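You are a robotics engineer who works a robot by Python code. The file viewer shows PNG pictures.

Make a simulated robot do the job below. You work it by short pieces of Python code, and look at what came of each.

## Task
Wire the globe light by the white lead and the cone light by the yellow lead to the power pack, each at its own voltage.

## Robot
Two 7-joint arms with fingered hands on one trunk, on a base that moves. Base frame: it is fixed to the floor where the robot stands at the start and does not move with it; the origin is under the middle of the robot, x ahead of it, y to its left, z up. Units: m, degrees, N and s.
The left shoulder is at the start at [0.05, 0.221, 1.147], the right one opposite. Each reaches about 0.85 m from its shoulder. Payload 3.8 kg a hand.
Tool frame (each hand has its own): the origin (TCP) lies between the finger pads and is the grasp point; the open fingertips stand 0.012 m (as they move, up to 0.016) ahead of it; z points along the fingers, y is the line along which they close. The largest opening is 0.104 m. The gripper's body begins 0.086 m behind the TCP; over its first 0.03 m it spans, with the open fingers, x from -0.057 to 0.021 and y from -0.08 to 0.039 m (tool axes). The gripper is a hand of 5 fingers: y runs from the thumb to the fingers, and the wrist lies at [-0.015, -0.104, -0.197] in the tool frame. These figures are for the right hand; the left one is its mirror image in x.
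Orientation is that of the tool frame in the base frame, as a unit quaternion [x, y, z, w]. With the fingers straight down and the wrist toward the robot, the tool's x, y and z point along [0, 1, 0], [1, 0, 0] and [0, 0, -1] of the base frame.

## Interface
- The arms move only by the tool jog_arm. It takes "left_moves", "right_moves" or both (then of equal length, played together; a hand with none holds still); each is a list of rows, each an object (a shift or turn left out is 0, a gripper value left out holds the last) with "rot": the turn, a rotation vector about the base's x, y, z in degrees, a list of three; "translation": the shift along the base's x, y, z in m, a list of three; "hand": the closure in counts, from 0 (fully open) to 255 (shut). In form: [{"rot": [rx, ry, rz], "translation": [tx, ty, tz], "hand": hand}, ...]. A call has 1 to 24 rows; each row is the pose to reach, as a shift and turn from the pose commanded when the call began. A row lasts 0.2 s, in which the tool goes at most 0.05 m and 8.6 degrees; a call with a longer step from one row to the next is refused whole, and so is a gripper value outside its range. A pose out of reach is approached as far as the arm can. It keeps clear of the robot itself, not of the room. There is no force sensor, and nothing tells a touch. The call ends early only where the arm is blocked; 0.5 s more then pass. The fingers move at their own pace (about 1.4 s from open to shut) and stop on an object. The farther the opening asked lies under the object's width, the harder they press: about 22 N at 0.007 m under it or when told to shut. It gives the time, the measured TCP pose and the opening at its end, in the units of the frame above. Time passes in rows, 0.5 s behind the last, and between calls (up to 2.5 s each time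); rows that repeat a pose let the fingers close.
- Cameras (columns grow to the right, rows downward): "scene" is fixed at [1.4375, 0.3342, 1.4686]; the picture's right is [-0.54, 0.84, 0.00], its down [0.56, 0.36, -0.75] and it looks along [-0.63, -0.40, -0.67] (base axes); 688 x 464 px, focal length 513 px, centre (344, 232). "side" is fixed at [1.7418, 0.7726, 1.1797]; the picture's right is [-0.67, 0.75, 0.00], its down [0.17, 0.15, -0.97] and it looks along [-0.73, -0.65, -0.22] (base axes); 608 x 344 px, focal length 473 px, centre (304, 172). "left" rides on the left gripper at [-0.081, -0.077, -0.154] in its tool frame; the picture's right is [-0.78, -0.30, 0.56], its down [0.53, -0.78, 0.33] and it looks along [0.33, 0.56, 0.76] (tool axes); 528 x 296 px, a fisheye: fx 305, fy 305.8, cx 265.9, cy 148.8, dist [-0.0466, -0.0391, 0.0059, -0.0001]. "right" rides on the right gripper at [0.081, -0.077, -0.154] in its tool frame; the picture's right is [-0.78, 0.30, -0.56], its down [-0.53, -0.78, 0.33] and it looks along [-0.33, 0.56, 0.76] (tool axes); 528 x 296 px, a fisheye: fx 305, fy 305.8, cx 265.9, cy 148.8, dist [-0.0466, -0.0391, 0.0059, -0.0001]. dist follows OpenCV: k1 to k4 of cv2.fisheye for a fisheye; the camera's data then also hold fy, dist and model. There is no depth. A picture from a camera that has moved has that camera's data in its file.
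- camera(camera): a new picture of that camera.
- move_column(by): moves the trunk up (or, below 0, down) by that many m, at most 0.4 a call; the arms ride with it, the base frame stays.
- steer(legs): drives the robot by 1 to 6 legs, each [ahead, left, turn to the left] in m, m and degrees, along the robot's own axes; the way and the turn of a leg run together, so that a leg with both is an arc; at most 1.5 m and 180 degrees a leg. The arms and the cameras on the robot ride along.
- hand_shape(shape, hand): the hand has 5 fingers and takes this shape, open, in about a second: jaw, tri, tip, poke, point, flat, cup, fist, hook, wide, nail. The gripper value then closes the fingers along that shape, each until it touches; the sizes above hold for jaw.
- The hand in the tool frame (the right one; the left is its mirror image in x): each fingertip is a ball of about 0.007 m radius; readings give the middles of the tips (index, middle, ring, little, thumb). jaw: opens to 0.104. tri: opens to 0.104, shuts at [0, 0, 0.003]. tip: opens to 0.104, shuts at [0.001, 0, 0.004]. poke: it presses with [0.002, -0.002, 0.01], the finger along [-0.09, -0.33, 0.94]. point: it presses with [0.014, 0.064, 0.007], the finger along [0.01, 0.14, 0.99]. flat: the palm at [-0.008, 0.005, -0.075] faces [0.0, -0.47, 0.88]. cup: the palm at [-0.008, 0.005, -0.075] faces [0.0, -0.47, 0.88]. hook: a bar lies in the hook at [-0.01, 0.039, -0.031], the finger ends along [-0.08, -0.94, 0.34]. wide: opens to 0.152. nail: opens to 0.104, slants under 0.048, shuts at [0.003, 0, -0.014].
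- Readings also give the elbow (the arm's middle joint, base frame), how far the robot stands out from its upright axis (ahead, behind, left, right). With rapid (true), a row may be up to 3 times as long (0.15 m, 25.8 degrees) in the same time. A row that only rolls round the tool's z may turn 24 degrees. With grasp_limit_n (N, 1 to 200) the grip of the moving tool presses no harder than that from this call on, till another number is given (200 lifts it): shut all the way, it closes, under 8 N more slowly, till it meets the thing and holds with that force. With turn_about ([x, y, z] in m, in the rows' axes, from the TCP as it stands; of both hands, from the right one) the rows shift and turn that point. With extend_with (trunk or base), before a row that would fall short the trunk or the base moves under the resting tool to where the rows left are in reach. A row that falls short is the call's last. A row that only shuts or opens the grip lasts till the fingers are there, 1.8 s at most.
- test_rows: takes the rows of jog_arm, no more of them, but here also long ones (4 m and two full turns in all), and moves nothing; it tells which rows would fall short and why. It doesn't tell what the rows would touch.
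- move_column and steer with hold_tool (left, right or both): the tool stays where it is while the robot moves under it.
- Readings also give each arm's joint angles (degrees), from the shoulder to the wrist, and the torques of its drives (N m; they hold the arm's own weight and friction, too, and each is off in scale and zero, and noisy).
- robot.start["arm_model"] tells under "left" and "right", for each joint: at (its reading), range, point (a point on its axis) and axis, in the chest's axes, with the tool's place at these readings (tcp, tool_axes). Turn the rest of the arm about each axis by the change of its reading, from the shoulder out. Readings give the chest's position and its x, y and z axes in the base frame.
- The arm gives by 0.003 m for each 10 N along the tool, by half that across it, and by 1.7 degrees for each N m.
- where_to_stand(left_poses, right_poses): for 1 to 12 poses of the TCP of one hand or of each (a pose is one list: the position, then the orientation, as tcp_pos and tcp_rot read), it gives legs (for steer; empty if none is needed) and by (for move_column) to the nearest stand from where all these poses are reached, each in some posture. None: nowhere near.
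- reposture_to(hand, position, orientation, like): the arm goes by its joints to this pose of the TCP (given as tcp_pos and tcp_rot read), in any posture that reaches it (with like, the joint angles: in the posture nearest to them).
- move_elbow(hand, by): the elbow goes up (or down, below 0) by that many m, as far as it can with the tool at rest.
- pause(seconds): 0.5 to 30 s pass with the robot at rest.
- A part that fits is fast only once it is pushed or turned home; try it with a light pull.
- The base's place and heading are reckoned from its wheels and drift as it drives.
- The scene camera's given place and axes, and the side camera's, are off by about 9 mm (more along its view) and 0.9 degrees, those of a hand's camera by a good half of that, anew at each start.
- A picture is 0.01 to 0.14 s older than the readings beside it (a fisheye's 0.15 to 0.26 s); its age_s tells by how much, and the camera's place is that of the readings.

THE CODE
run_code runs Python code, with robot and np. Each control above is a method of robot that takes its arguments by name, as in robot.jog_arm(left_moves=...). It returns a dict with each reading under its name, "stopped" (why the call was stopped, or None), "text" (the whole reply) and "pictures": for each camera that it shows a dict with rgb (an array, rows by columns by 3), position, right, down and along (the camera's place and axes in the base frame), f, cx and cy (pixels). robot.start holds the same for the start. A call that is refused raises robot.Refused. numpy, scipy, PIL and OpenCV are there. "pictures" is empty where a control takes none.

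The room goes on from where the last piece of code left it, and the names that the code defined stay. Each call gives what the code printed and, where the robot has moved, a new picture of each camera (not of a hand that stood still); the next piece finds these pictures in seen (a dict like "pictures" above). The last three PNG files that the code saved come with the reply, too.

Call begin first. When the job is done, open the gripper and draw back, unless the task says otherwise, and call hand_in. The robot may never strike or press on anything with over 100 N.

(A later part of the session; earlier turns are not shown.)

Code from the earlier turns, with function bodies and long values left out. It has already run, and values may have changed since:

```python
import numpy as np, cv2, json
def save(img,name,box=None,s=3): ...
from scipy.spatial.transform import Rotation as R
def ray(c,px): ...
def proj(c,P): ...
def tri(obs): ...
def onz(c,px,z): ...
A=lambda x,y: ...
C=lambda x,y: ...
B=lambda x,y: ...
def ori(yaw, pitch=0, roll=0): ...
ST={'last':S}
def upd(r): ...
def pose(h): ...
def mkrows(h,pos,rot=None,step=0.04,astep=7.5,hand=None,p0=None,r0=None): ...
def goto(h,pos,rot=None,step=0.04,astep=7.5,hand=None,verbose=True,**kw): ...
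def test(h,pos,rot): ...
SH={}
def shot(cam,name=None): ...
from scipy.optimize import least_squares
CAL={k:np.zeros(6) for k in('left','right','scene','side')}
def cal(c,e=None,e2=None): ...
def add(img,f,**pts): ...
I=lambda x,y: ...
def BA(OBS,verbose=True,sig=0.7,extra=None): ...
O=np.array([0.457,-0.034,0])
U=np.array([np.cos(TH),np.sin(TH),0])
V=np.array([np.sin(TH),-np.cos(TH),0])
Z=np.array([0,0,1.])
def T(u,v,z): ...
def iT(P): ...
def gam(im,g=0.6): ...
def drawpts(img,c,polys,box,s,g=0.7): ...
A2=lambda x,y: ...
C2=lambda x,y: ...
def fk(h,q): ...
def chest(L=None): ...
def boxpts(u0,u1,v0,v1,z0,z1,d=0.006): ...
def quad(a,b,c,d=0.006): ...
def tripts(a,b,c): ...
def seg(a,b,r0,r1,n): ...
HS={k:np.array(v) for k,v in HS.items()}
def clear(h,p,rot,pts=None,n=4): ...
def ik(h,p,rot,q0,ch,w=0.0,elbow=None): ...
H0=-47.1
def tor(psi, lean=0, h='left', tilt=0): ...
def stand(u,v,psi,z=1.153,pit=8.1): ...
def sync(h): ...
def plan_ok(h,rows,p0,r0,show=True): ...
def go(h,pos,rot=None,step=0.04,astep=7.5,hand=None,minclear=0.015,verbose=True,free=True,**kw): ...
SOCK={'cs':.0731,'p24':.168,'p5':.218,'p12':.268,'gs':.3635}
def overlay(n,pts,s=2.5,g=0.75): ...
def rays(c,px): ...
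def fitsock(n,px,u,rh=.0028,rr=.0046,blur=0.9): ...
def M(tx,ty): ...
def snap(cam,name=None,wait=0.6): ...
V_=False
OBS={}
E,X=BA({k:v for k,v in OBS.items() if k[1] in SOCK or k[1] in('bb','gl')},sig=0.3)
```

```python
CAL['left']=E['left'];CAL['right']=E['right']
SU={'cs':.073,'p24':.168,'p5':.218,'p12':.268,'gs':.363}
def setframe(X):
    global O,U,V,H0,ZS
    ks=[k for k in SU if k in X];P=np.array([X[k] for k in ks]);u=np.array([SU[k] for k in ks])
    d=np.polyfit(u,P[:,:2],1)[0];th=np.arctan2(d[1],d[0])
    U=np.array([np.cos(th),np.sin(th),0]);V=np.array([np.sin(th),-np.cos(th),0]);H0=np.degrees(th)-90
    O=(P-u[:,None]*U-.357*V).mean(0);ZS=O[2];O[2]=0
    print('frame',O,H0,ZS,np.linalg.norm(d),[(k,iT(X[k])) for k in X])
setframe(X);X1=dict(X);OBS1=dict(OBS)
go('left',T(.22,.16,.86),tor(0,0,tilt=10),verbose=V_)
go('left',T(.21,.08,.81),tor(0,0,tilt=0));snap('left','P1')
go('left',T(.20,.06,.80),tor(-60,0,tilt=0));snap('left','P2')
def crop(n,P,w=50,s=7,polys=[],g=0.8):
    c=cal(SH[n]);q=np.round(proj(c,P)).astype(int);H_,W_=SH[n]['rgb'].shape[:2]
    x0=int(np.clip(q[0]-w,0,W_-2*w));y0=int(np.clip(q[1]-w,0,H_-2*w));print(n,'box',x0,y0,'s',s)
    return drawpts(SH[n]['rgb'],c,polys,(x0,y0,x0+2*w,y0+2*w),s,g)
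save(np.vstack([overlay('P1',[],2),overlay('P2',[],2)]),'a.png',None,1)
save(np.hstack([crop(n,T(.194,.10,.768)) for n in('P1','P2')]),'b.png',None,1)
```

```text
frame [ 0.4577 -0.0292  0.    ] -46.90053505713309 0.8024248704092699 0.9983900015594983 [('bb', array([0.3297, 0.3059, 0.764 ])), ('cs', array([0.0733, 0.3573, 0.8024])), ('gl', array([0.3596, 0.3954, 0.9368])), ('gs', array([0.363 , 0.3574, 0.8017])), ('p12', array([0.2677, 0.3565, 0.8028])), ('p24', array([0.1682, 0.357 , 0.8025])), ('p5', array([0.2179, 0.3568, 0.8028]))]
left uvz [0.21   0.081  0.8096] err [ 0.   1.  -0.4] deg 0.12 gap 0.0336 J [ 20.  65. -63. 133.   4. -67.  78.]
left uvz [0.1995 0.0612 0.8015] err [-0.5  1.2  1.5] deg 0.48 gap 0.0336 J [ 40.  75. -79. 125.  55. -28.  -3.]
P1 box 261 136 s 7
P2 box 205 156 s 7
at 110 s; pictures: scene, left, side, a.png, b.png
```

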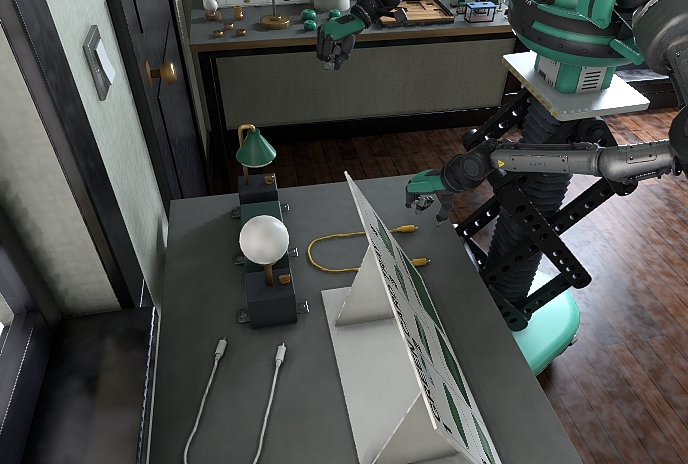

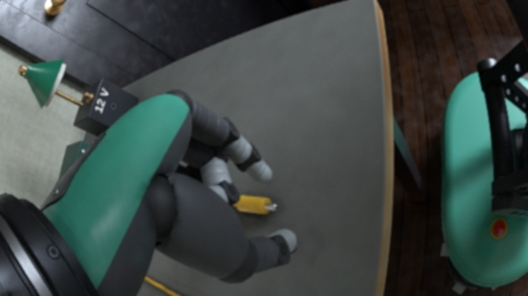

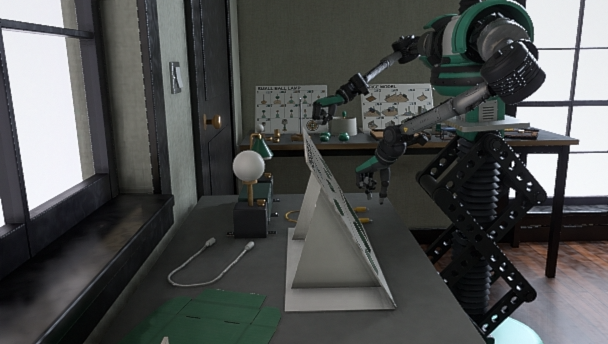

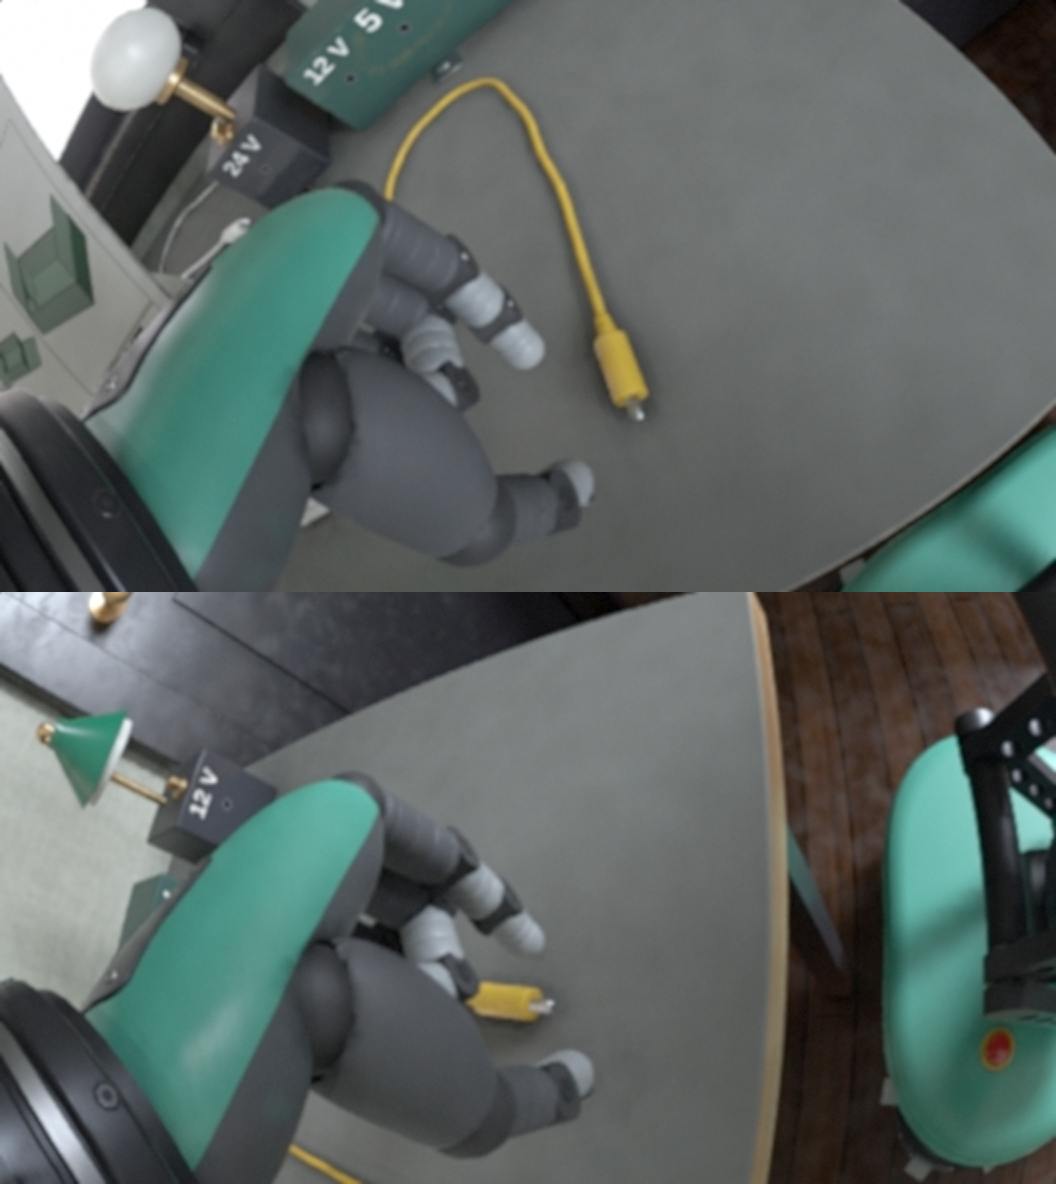

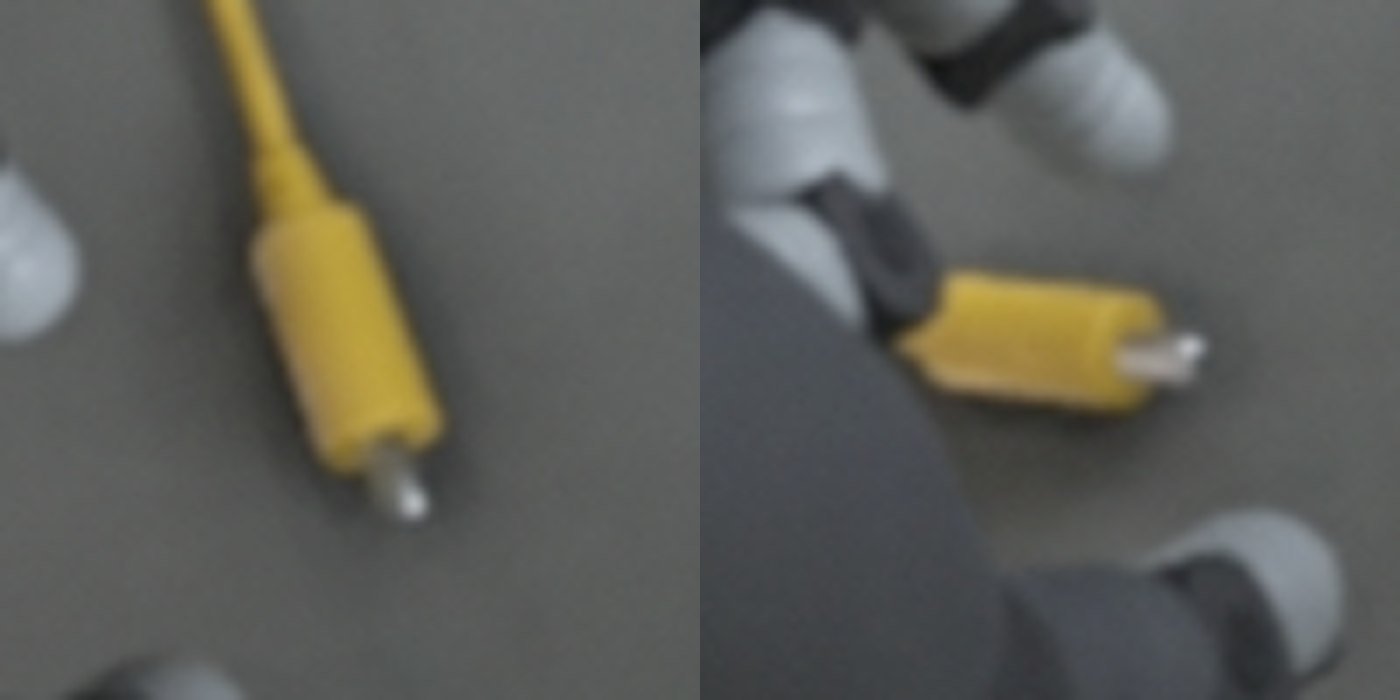

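```python
from scipy.spatial import ConvexHull
from scipy.special import erf
def basis(a):
    a=a/np.linalg.norm(a);b=np.cross(a,[0,0,1.]) if abs(a[2])<.9 else np.cross(a,[1.,0,0]);b/=np.linalg.norm(b);return a,b,np.cross(a,b)
ANG=np.linspace(0,2*np.pi,33)[:-1]
def hull(c,F,a,secs):
    a,b,d=basis(a);P=np.vstack([F+a*s+r*(np.cos(ANG)[:,None]*b+np.sin(ANG)[:,None]*d) for s,r in secs]);q=proj(c,P);return q,ConvexHull(q)
def sdist(h,px):return (px@h.equations[:,:2].T+h.equations[:,2]).max(1)
PL={'r':.0065,'L':.026,'pl':.0095,'pr':.00275}
def parts(PL):return {'body':[(0,PL['r']-.0007),(-.0007,PL['r']),(-PL['L']+.0007,PL['r']),(-PL['L'],PL['r']-.0007)],'pin':[(0,PL['pr']),(PL['pl']-.001,PL['pr']),(PL['pl'],PL['pr']-.001)],'rel':[(-PL['L'],.0038),(-PL['L']-.009,.003)]}
def yel(im):
    f=im.astype(float);return ((f[...,0]+f[...,1])/2-f[...,2])
def fitplug(ns,F,a,dims=False,score=yel,excl=None,prior=None,rear=True):
    data=[]
    for n in ns:
        c=cal(SH[n]);q,h=hull(c,F,a,[(0,PL['r']),(-PL['L'],PL['r'])]);H_,W_=SH[n]['rgb'].shape[:2]
        yy,xx=np.mgrid[0:H_,0:W_];px=np.stack([xx.ravel(),yy.ravel()],1).astype(float);m=sdist(h,px)<5
        if excl and n in excl:
            mm=np.zeros((H_,W_),np.uint8)
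            for poly in excl[n]:cv2.fillPoly(mm,[np.round(poly).astype(np.int32)],1)
            m&=mm.ravel()==0
        y=score(SH[n]['rgb']).ravel()[m];lo,hi=np.percentile(y,15),np.percentile(y,80);y=np.clip((y-lo)/(hi-lo),0,1)
        data.append((c,px[m],y))
    a0,b0,d0=basis(a)
    def un(x):
        P=dict(PL)
        if dims:P['r']+=x[5]*.001;P['L']+=x[6]*.001
        aa=a0+x[3]*.03*b0+x[4]*.03*d0
        return F+x[:3]*.001,aa/np.linalg.norm(aa),P
    def f(x):
        FF,aa,P=un(x);ps=parts(P);out=[]
        for c,px,y in data:
            cov={k:.5-.5*erf(sdist(hull(c,FF,aa,v)[1],px)/1.5) for k,v in ps.items()}
            mod=np.maximum(cov['body'],cov['rel'])
            if (c['position']-FF)@aa>0:mod=mod*(1-cov['pin'])
            out.append(mod-y)
        out.append(x*0.01)
        if prior:out.append(prior(FF,aa))
        return np.concatenate(out)
    s=least_squares(f,np.zeros(7 if dims else 5),loss='soft_l1',f_scale=.15,diff_step=None,jac='3-point')
    return un(s.x)
def plugpolys(F,a):
    a,b,d=basis(a);out=[]
    circ=lambda s,r:F+a*s+r*(np.cos(np.r_[ANG,0])[:,None]*b+np.sin(np.r_[ANG,0])[:,None]*d)
    return [(circ(0,PL['r']),(255,0,0)),(circ(-PL['L'],PL['r']),(255,0,0)),(circ(PL['pl'],PL['pr']),(0,255,255)),(circ(0,PL['pr']),(0,255,255))]
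K=lambda x0,y0,s:(lambda x,y:(x0+(x+.5)/s-.5,y0+(y+.5)/s-.5))
k1,k2=K(261,136,7),K(205,156,7)
c1,c2=cal(SH['P1']),cal(SH['P2'])
tp=tri([(c1,k1(413,515)),(c2,k2(500,362))]);fr=tri([(c1,k1(385,440)),(c2,k2(430,355))]);re=tri([(c1,k1(305,235)),(c2,k2(245,325))])
for t in(tp,fr,re):print(iT(t[0]),t[1])
F,a,Pp=fitplug(['P1','P2'],fr[0],fr[0]-re[0],True,excl={'P2':[np.array([k2(*p) for p in((0,100),(260,200),(260,290),(190,350),(280,480),(0,480))])]})
print(iT(F),a@np.array([U,V,Z]).T,Pp);PL.update(Pp)
save(np.hstack([crop(n,F,35,10,plugpolys(F,a)) for n in('P1','P2')]),'b.png',None,1)
```

```text
[0.1948 0.0803 0.7679] [array([0.4, 0.3]), array([-0.5,  0.2])]
[0.1943 0.0892 0.7682] [array([0.3, 0.2]), array([-0.3,  0.1])]
[0.1922 0.1133 0.7714] [array([0.2, 0.1]), array([-0.2,  0.1])]
[0.194  0.0881 0.7693] [ 0.083  -0.9937 -0.0755] {'r': np.float64(0.006055291847337028), 'L': np.float64(0.025658845195559585), 'pl': 0.0095, 'pr': 0.00275}
P1 box 281 164 s 10
P2 box 231 171 s 10
at 110 s; pictures: b.png
```

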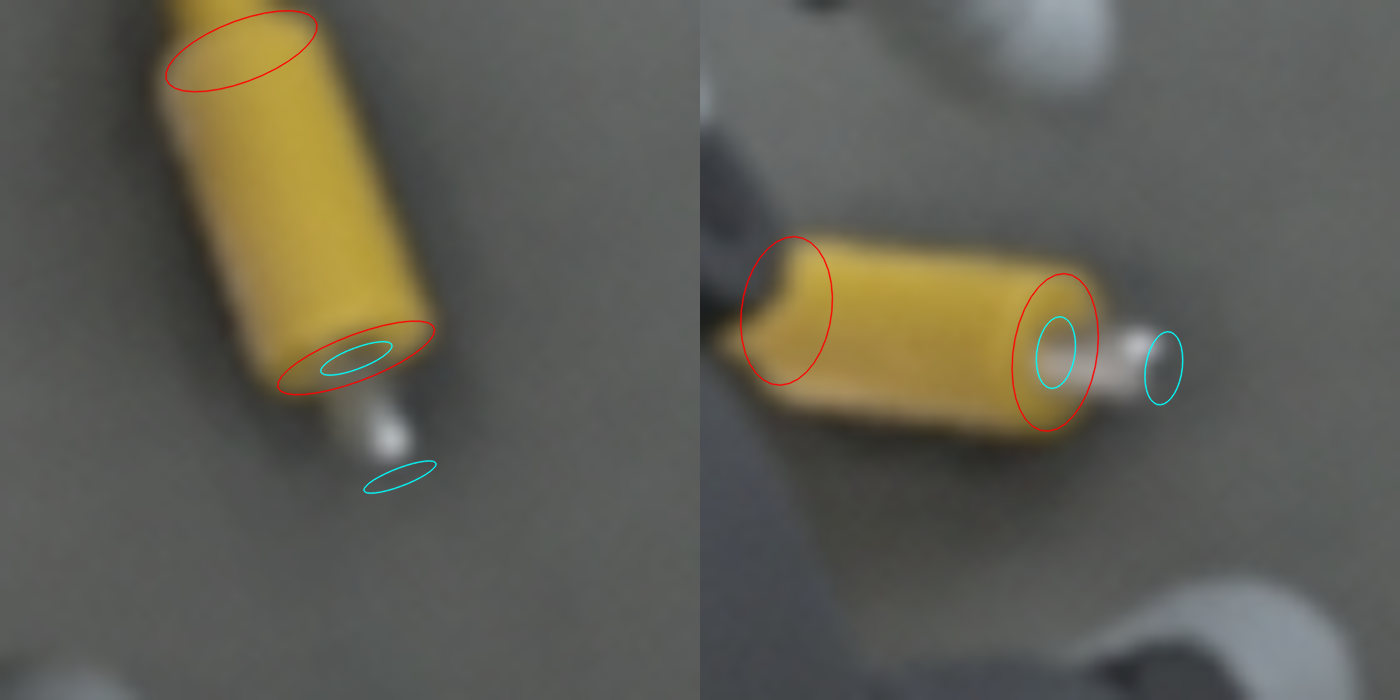

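```python
def redsc(im):
    f=im.astype(float);return np.clip(f[...,0]+0.3*(f[...,0]-f[...,2]),55,140)
PL['pl']=.0085
F,a,Pp=fitplug(['P1'],F,a,True,score=yel,prior=lambda F,a:np.array([(F[2]-.7685)*5000,a[2]*200]))
print(iT(F),a@np.array([U,V,Z]).T,Pp)
PL['r']=.0068;PL['L']=.026
PC=np.array([-.0008,-.001,.0036])
def tv(a):return np.asarray(a)@np.array([U,V,Z]).T
def grasp_pose(F,a,lean,h='left',back=.016,tilt=4,zc=.770,flip=False):
    at=tv(a);ps=np.degrees(np.arctan2(at[0],at[1]))+(90 if (h=='left')!=flip else -90)
    r=tor(ps,lean,h,tilt);G=F-a*back;G[2]=zc
    return G-r.apply(PC*[1 if h=='left' else -1,1,1]),r
gp,gr=grasp_pose(F,a,3)
q,e,pts=ik('left',gp,gr,np.array(ST['last']['left_joint angles']),chest());print(q,e,clear('left',gp,gr,pts,6))
go('left',gp+[0,0,.03],gr,hand=188,minclear=.012);snap('left','P3')
print(ST['last']['left_fingertips'])
save(crop('P3',F,60,7,plugpolys(F,a)),'b.png',None,1)
```

```text
[0.1943 0.0888 0.7685] [ 0.0651 -0.9979 -0.    ] {'r': np.float64(0.0058688319102139), 'L': np.float64(0.02633678779208619), 'pl': 0.0085, 'pr': 0.00275}
[ 57.6422  59.3497 -90.9361  97.1687 113.483  -44.2164 -77.395 ] 0.0025390172085091706 [(0.025, 'curl', 'table'), (0.026, 'thumb', 'table'), (0.027, 'idx', 'table'), (0.027, 'wrist', 'board'), (0.042, 'flange', 'board'), (0.047, 'fore', 'board')]
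left uvz [0.1924 0.1067 0.8042] err [-0.   1.   0.6] deg 0.57 gap 0.0252 J [ 49.  62. -76. 102. 107. -51. -72.]
[[-0.0001, 0.0202, 0.0042], [0.009, -0.0039, -0.0475], [0.025, -0.0076, -0.0547], [0.0362, -0.0084, -0.0618], [-0.0001, -0.0224, 0.003]]
P3 box 259 150 s 7
at 112 s; pictures: scene, left, side, b.png
```

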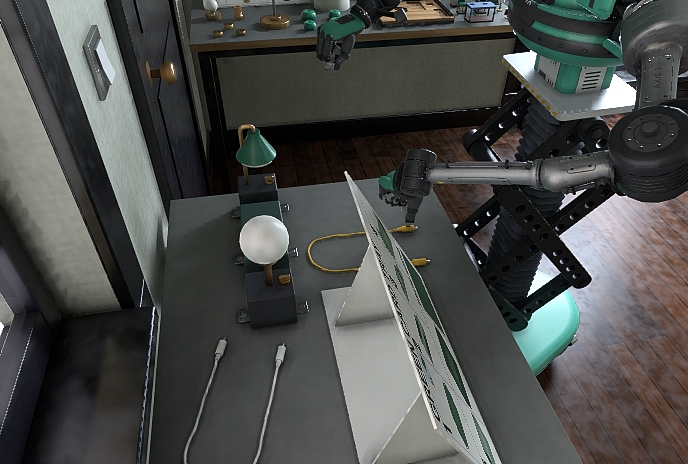

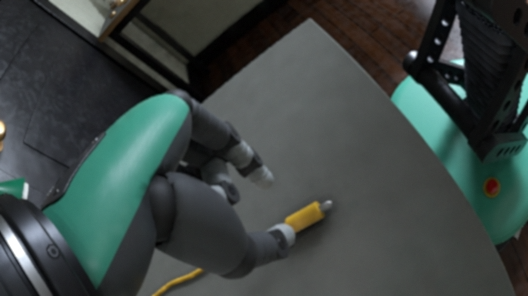

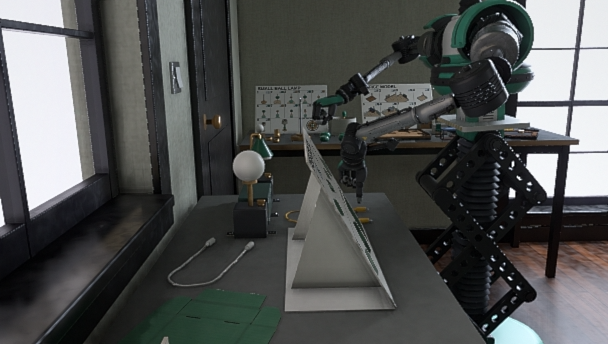

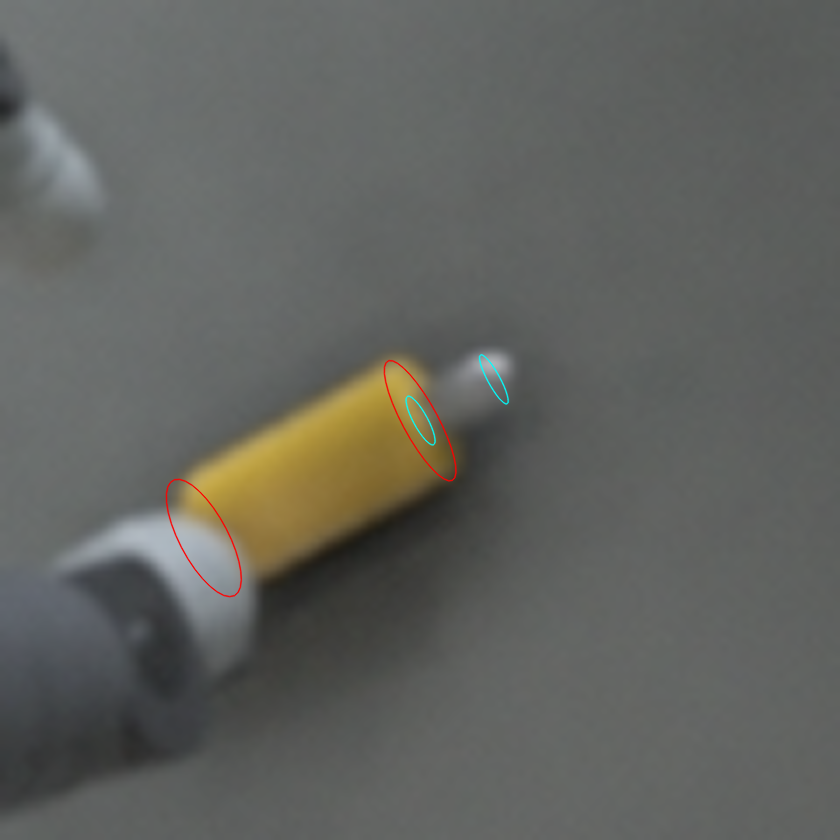

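```python
PL.update(r=.0066,L=.025,pl=.009)
def tips(h='left'):
    p,r=pose(h);t=np.array(ST['last'][h+'_fingertips']);return t[[0,4]],iT(p+r.apply(t[[0,4]]))
def grip(h,v,n=2,**kw):
    r=upd(robot.jog_arm(**{h+'_moves':[{'hand':v}]*n},**kw));print('gap',r[h+'_finger_gap'],*tips(h));return r
go('left',gp+[0,0,.008],gr,step=.01,minclear=.005)
go('left',gp,gr,step=.004,minclear=.005);snap('left','P4');print(*tips())
grip('left',255,grasp_limit_n=30);snap('left','P5')
save(np.hstack([crop(n,F,60,6,plugpolys(F,a)) for n in('P4','P5')]),'b.png',None,1)
```

```text
left uvz [0.1934 0.1059 0.7818] err [0.9 0.1 0.2] deg 0.29 gap 0.0252 J [ 47.  59. -77.  98. 106. -50. -74.]
left uvz [0.1932 0.1054 0.7739] err [ 0.8 -0.3  0.3] deg 0.3 gap 0.0253 J [ 46.  59. -77.  97. 107. -49. -75.]
[[-0.0001  0.0202  0.0042]
 [-0.0001 -0.0224  0.003 ]] [[0.1729 0.1039 0.771 ]
 [0.2154 0.1066 0.7693]]
gap 0.0022 [[-0.001   0.0079  0.0048]
 [ 0.0001 -0.0133  0.0033]] [[0.1857 0.1035 0.7709]
 [0.2068 0.106  0.7709]]
P4 box 239 136 s 6
P5 box 239 136 s 6
at 117 s; pictures: scene, left, side, b.png
```

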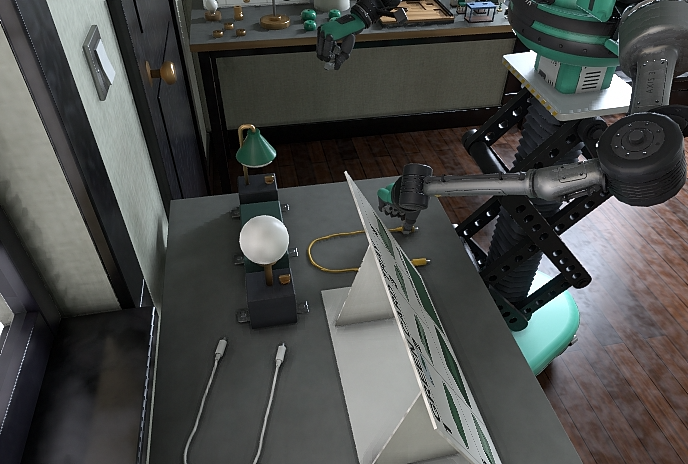

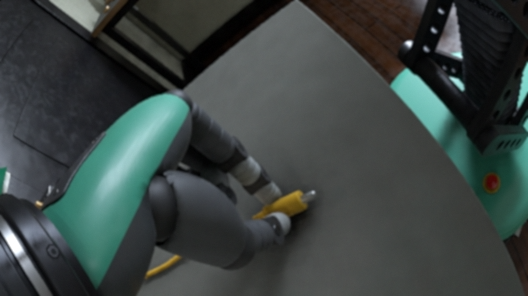

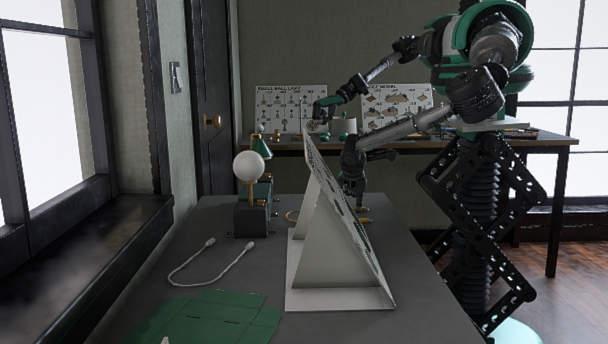

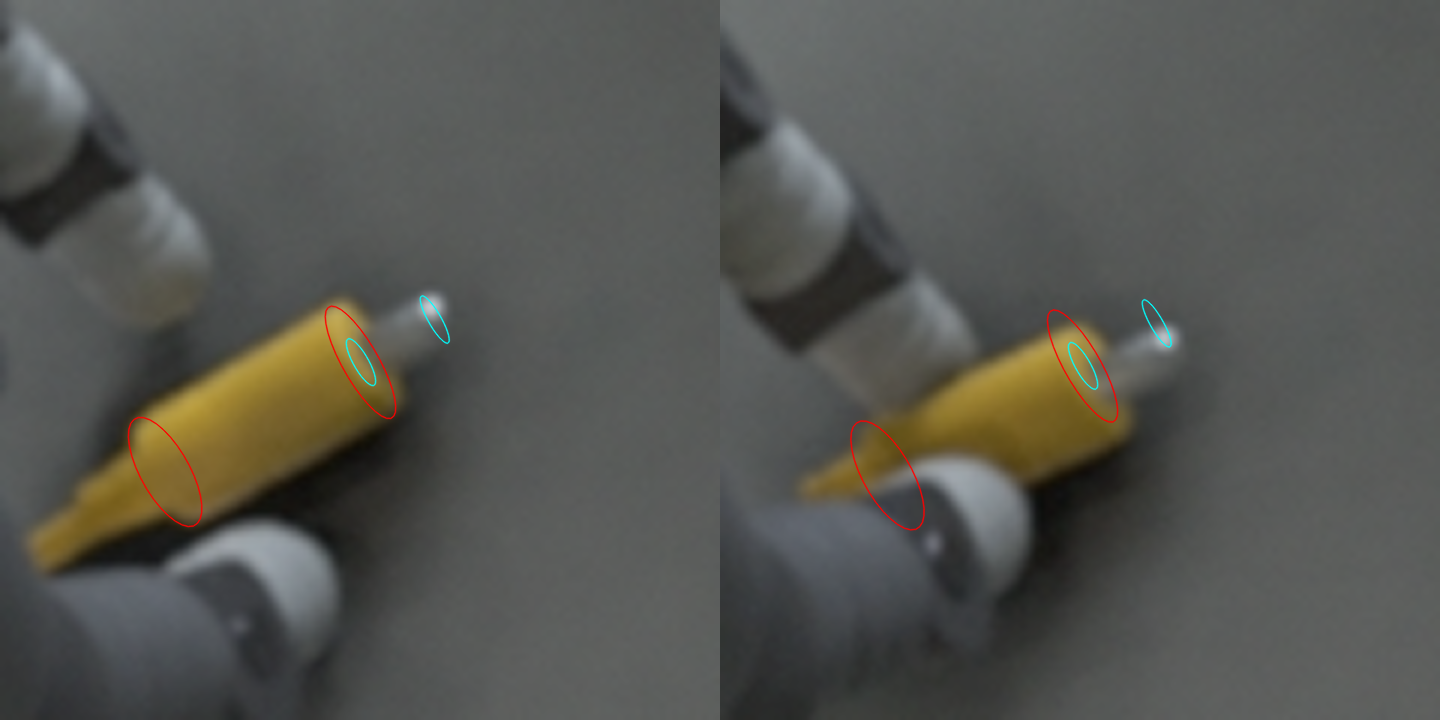

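```python
go('left',gp+[0,0,.015],gr,step=.005,minclear=.005);snap('left','P6');print(*tips())
go('left',gp+[0,0,.05],gr,step=.01,minclear=.005);snap('left','P7');print(*tips())
def hcrop(n,w=50,s=6,polys=[],off=(-.008,0,.004)):
    c=SH[n];sg=1 if c['cam']=='left' else -1
    return crop(n,c['tp']+c['tr'].apply(np.array(off)*[sg,1,1]),w,s,polys)
save(np.hstack([hcrop(n) for n in('P5','P6','P7')]),'b.png',None,1)
```

```text
left uvz [0.1925 0.1053 0.7885] err [ 0.1 -0.4 -0.1] deg 0.29 gap 0.0 J [ 47.  60. -76.  99. 106. -50. -73.]
[[-0.0012  0.0018  0.0044]
 [ 0.0032 -0.0057  0.0019]] [[0.1906 0.1037 0.7843]
 [0.1979 0.1087 0.7861]]
left uvz [0.1926 0.105  0.8241] err [ 0.2 -0.7  0.5] deg 0.29 gap 0.0 J [ 51.  63. -76. 105. 107. -52. -69.]
[[-0.0016  0.0033  0.0042]
 [ 0.0016 -0.0081  0.0039]] [[0.1875 0.1038 0.8202]
 [0.1987 0.1077 0.8196]]
P5 box 236 152 s 6
P6 box 236 152 s 6
P7 box 233 151 s 6
at 121 s; pictures: scene, left, side, b.png
```

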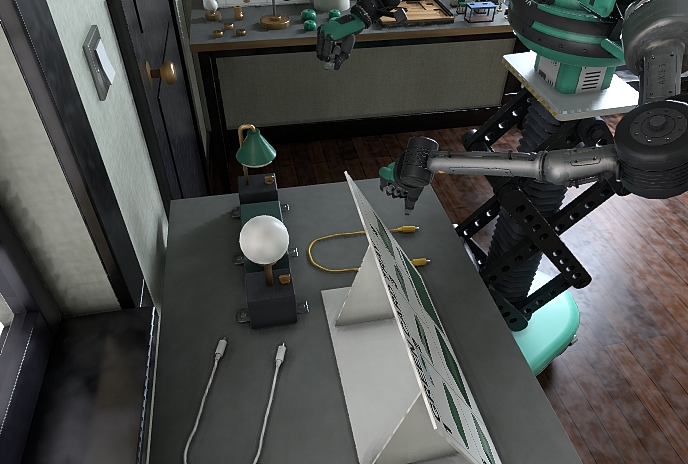

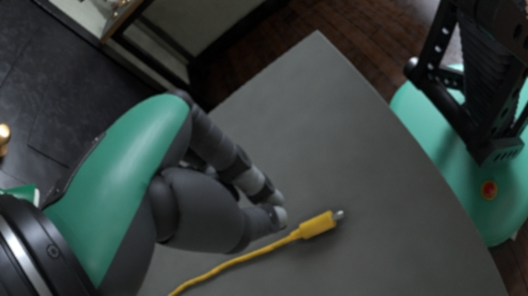

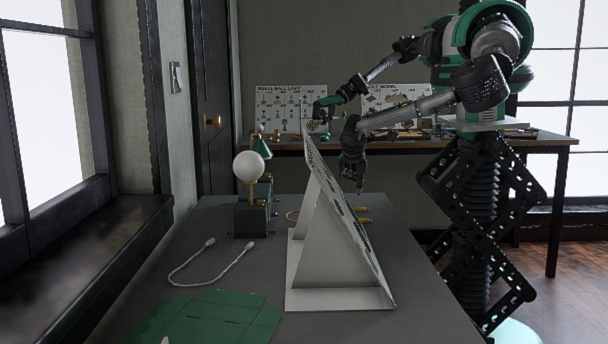

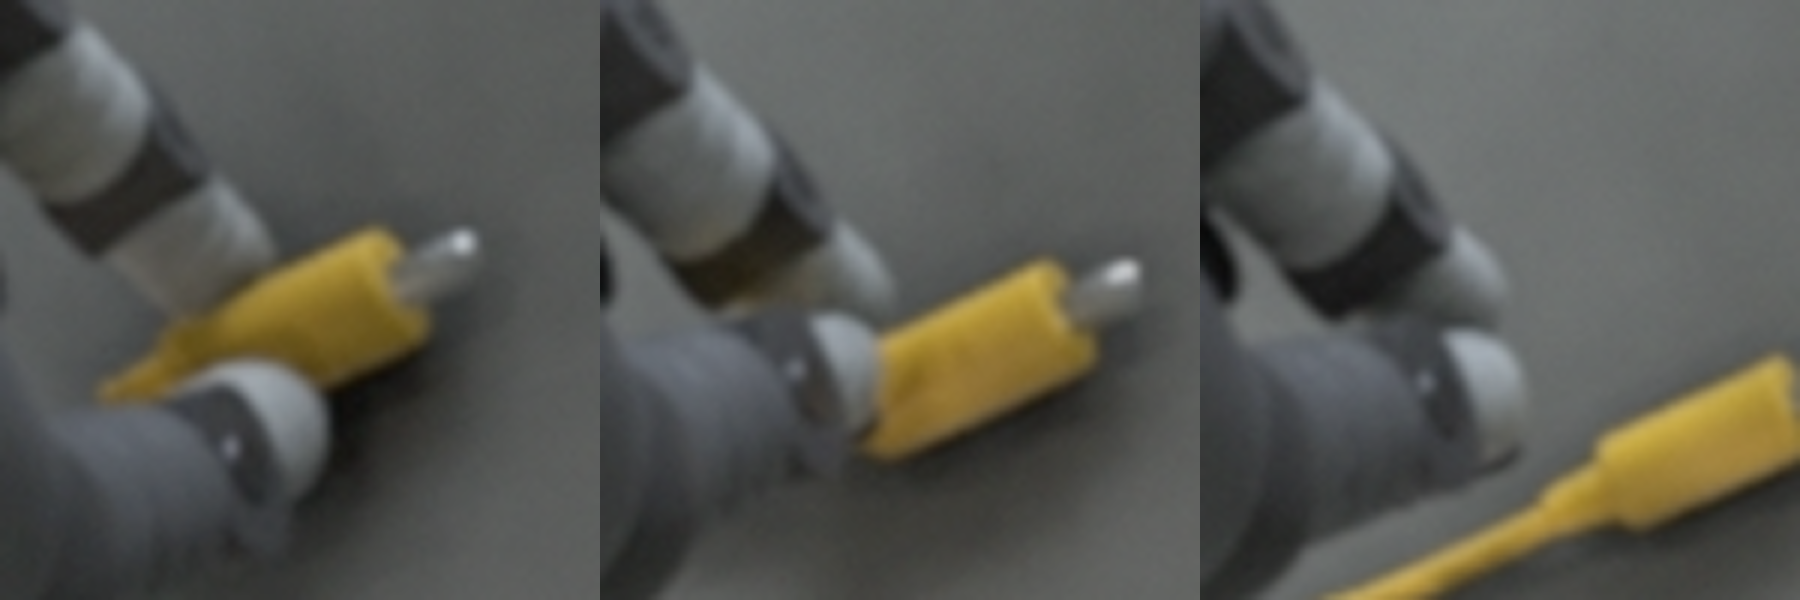

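```python
def spheres(h,p,rot,pts=None):
    sg=1 if h=='left' else -1
    Lz=[np.c_[rot.apply(v[:,:3]*[sg,1,1])+p,v[:,3]] for v in HS.values()]+[np.r_[p,.02][None]]
    if pts is not None:Lz+=[np.array(seg(pts[3],pts[5],.035,.035,12)),np.array([(*pts[3],.07)]),np.array(seg(pts[1],pts[3],.06,.045,8))]
    return np.vstack(Lz)
def cur_spheres(h):
    cp,cM=chest();pts=cp+fk(h,ST['last'][h+'_joint angles'])[2]@cM.T;return spheres(h,*pose(h),pts)
def sdis(a,b):return float((np.linalg.norm(a[:,None,:3]-b[None,:,:3],axis=2)-a[:,None,3]-b[None,:,3]).min())
def camintool(n):
    c=cal(SH[n]);return c['tr'].inv().apply(c['position']-c['tp']),c['tr'].inv()*R.from_matrix(np.array([c['right'],c['down'],c['along']]).T)
CT={'right':camintool('R4'),'left':camintool('L3')}
def obs_pose(h,cam,target,px,roll):
    ct,cr=CT[h];dc=rays(dict(SH['R4' if h=='right' else 'L3'],right=[1,0,0],down=[0,1,0],along=[0,0,1]),np.array(px,float));dt=cr.apply(dc)
    dw=(target-cam)/np.linalg.norm(target-cam)
    # roll 0: tool y as far up as can be
    r=R.align_vectors([dw,Z],[dt,[0,1,0]],weights=[1e6,1])[0];r=R.from_rotvec(dw*np.radians(roll))*r
    return cam-r.apply(ct),r
def obs_opts(h,cam,target,other,pxs=((130,150),(200,90),(120,230)),rolls=range(-90,91,20),top=5):
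    out=[];q0=np.array(ST['last'][h+'_joint angles']);ch=chest()
    for px in pxs:
        for ro in rolls:
            p,r=obs_pose(h,cam,target,px,ro)
            if clear(h,p,r,None,1)[0][0]<.01 or sdis(spheres(h,p,r),other)<.01:continue
            q,e,pts=ik(h,p,r,q0,ch)
            if e>.5:continue
            out.append((min(clear(h,p,r,pts,1)[0][0],sdis(spheres(h,p,r,pts),other)),px,ro,np.round(q),p,r))
    out.sort(key=lambda o:-o[0])
    for o in out[:top]:print(round(o[0],3),o[1:4],iT(o[4]))
    return out
grip('left',210,1)
go('left',T(.12,.10,.85),tor(0,0))
tg=T(.12,.10,.865)
oo=obs_opts('right',T(-.03,.10,.865),tg,cur_spheres('left'))
```

```text
gap 0.0171 [[-0.0014  0.0161  0.004 ]
 [ 0.0004 -0.0165  0.0035]] [[0.1748 0.1032 0.8214]
 [0.2071 0.107  0.8196]]
left uvz [0.1205 0.1001 0.8494] err [ 0.5  0.1 -0.6] deg 0.58 gap 0.0175 J [ 34.  47. -71. 131.   7. -85.  78.]
0.027 ((130, 150), 10, array([ 44.,  15., -75.,  50.,  -2.,  65.,  55.])) [0.1301 0.1877 0.8619]
0.026 ((130, 150), -10, array([ 53.,  21., -90.,  59.,  11.,  64.,  33.])) [0.1301 0.1835 0.8921]
0.024 ((120, 230), 10, array([ 48.,  10., -86.,  40.,  18.,  81.,  52.])) [0.1306 0.1792 0.9007]
0.023 ((130, 150), 30, array([  52.,   13., -101.,   44.,   28.,   65.,   61.])) [0.1301 0.1814 0.8321]
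0.021 ((120, 230), 30, array([ 43.,   7., -82.,  35.,  18.,  76.,  67.])) [0.1306 0.1867 0.8715]
at 127 s; pictures: scene, left, side
```

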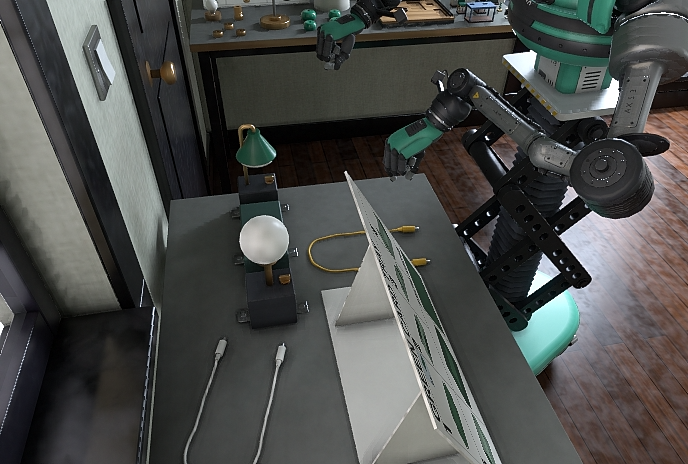

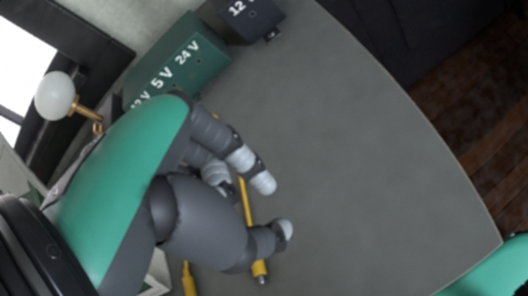

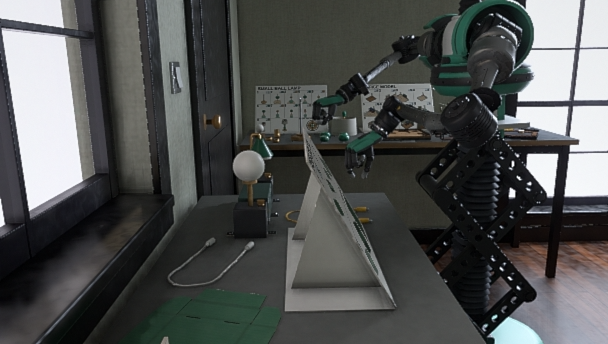

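```python
def plan_ok(h,rows,p0,r0,show=True):
    q=np.array(ST['last'][h+'_joint angles']);ch=chest();worst=None;me=0;oth=cur_spheres('left' if h=='right' else 'right')
    for row in rows:
        p=p0+row['translation'];r=R.from_rotvec(row['rot'],degrees=True)*r0
        q,e,pts=ik(h,p,r,q,ch);c=min(clear(h,p,r,pts,1)[0],(round(sdis(spheres(h,p,r,pts),oth),3),'arm','other'));me=max(me,e)
        if worst is None or c<worst:worst=c
    if show:print('   plan: worst',worst,'ikerr',round(me,1),'q',np.round(q))
    return worst,me
p,r=obs_pose('right',T(-.035,.10,.865),tg,(130,150),-5)
go('right',p-.12*U+.03*V,r);go('right',p,r)
ims=[]
def grid(n):
    pp,rr=pose('left');pol=[]
    for y in np.arange(-.04,.041,.01):pol.append((pp+rr.apply([[0,y,z] for z in np.linspace(-.05,.02,8)]),(255,0,0) if abs(y)<1e-6 else (90,90,160)))
    for z in np.arange(-.05,.021,.01):pol.append((pp+rr.apply([[0,y,z] for y in np.linspace(-.04,.04,9)]),(255,0,0) if abs(z)<1e-6 else (90,90,160)))
    t=np.array(ST['last']['left_fingertips']);pol+=[([pp+rr.apply(x)],(255,255,0)) for x in t]
    return crop(n,pp+rr.apply([0,0,-.015]),100,4,pol)
snap('right','H1');ims.append(grid('H1'))
upd(robot.hand_shape(shape='nail',hand='left'));grip('left',218,1);snap('right','H2');ims.append(grid('H2'))
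upd(robot.hand_shape(shape='tri',hand='left'));grip('left',218,1);snap('right','H3');ims.append(grid('H3'))
upd(robot.hand_shape(shape='jaw',hand='left'));grip('left',218,1);snap('right','H4');ims.append(grid('H4'))
save(np.hstack(ims[:2]),'a.png',None,1);save(np.hstack(ims[2:]),'b.png',None,1)
```

```text
right uvz [0.005  0.2141 0.8846] err [-0.1 -1.5 -0.1] deg 0.29 gap 0.0002 J [ 38.  22. -48.  48. -26.  82.  57.]
right uvz [0.127  0.1853 0.8828] err [ 1.9 -0.3 -1.9] deg 0.29 gap 0.0002 J [ 34.  14. -51.  56. -29.  68.  55.]
H1 box 28 47 s 4
gap 0.0147 [[-0.0029  0.0132 -0.0135]
 [-0.0019 -0.0151 -0.0157]] [[0.1176 0.112  0.8629]
 [0.1185 0.0837 0.8649]]
H2 box 28 46 s 4
gap 0.0147 [[-0.0082  0.0115  0.0029]
 [ 0.0002 -0.0106  0.0018]] [[0.1123 0.1104 0.8465]
 [0.1207 0.0883 0.8474]]
H3 box 28 46 s 4
gap 0.0157 [[-0.0049  0.0116  0.0029]
 [-0.0006 -0.0111  0.0025]] [[0.1156 0.1105 0.8465]
 [0.1199 0.0878 0.8467]]
H4 box 28 46 s 4
at 144 s; pictures: scene, right, side, a.png, b.png
```

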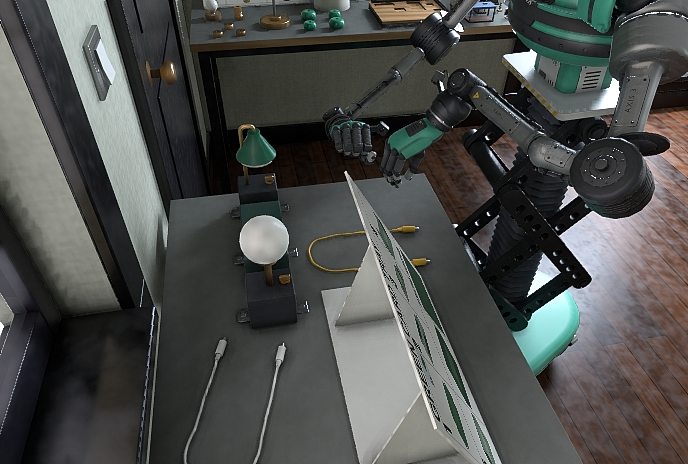

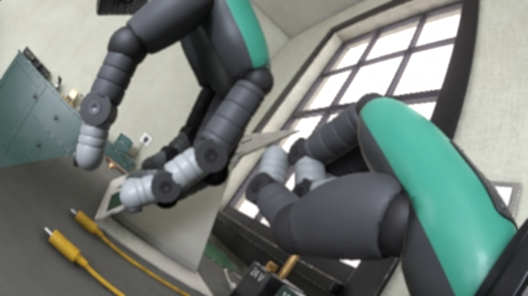

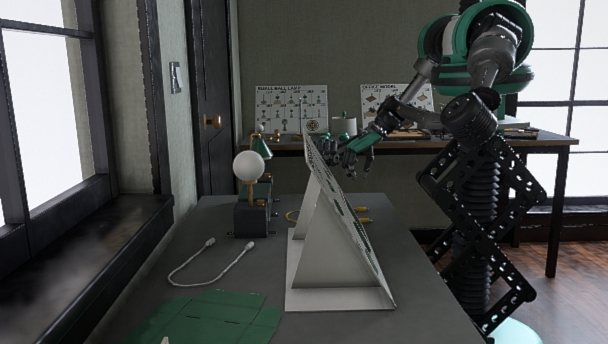

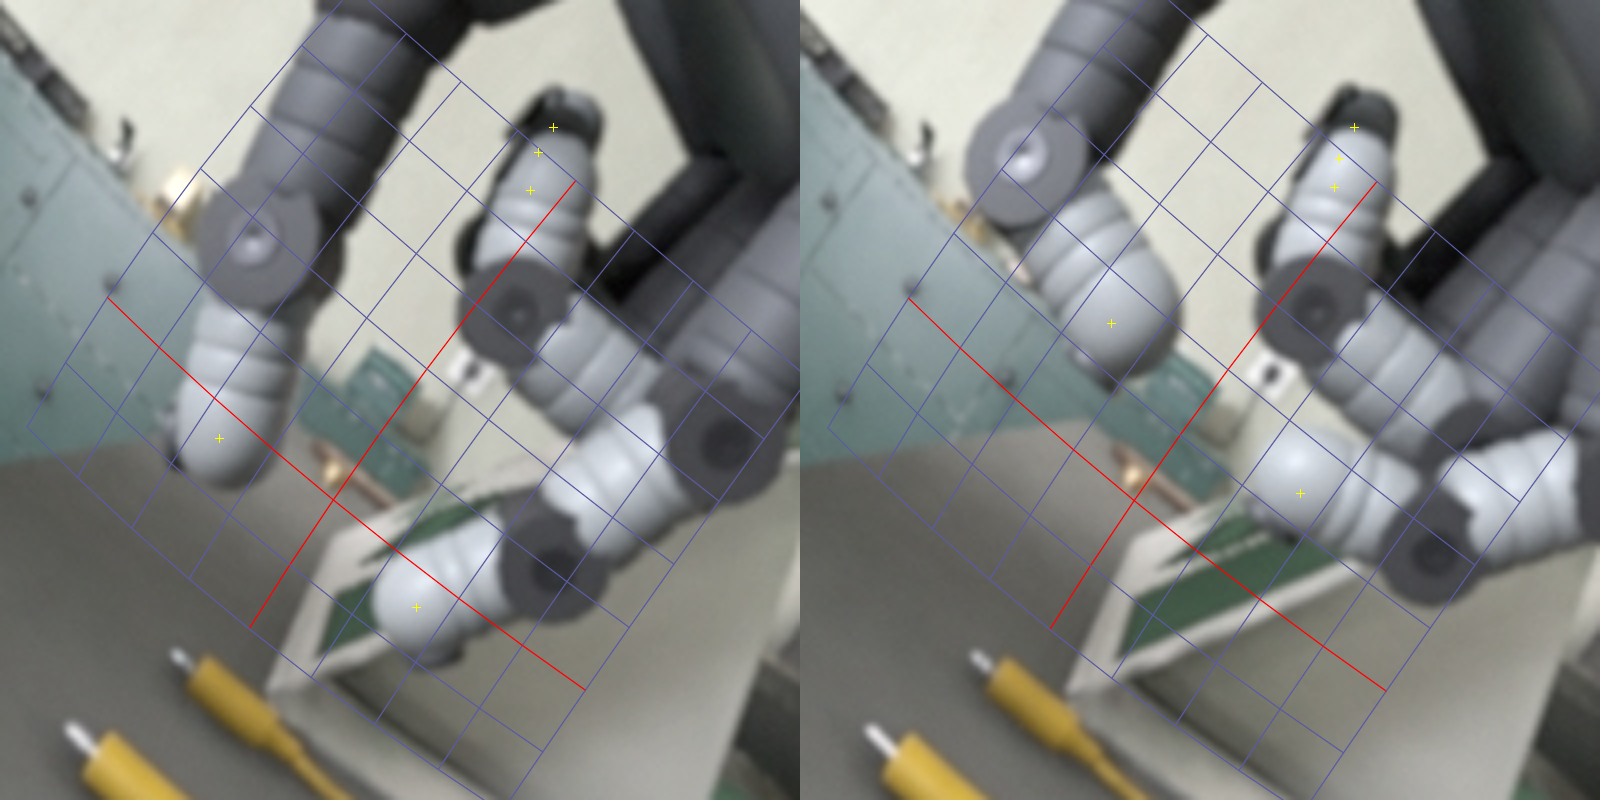

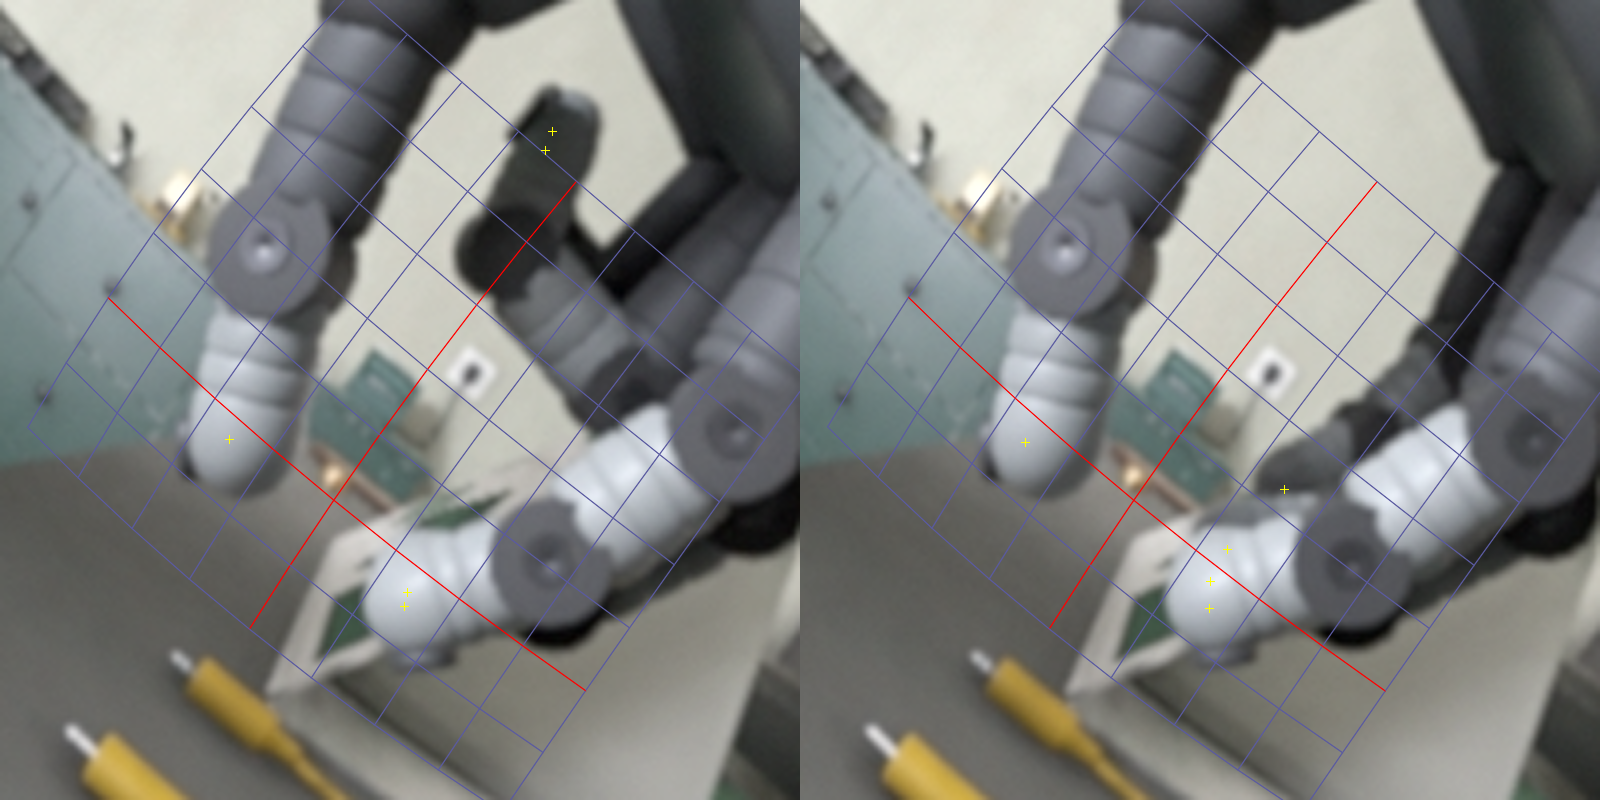

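```python
go('right',p-.12*U+.03*V,r)
upd(robot.hand_shape(shape='nail',hand='left'));grip('left',196,1)
gp,gr=grasp_pose(F,a,0,tilt=3)
go('left',gp+[0,0,.03],gr,minclear=.012)
oo=obs_opts('right',T(-.0,.10,.83),T(.195,.1,.77),cur_spheres('left'),pxs=((130,150),(200,90),(100,100)),rolls=range(-70,31,20))
```

```text
right uvz [0.0034 0.2135 0.8866] err [-1.7 -2.1  1.9] deg 0.21 gap 0.0002 J [ 38.  22. -48.  48. -26.  82.  57.]
gap 0.0242 [[-0.0023  0.0179 -0.0145]
 [-0.002  -0.0188 -0.0165]] [[0.1182 0.1168 0.8639]
 [0.1184 0.0801 0.8657]]
left uvz [0.193 0.105 0.802] err [ 0.6 -0.6 -1.6] deg 0.22 gap 0.0256 J [ 54.  63. -84. 104. 106. -45. -72.]
0.026 ((100, 100), -10, array([ 34.,  14., -56.,  60., -42.,  47.,  49.])) [0.1451 0.21   0.8163]
at 152 s; pictures: scene, right, left, side
```

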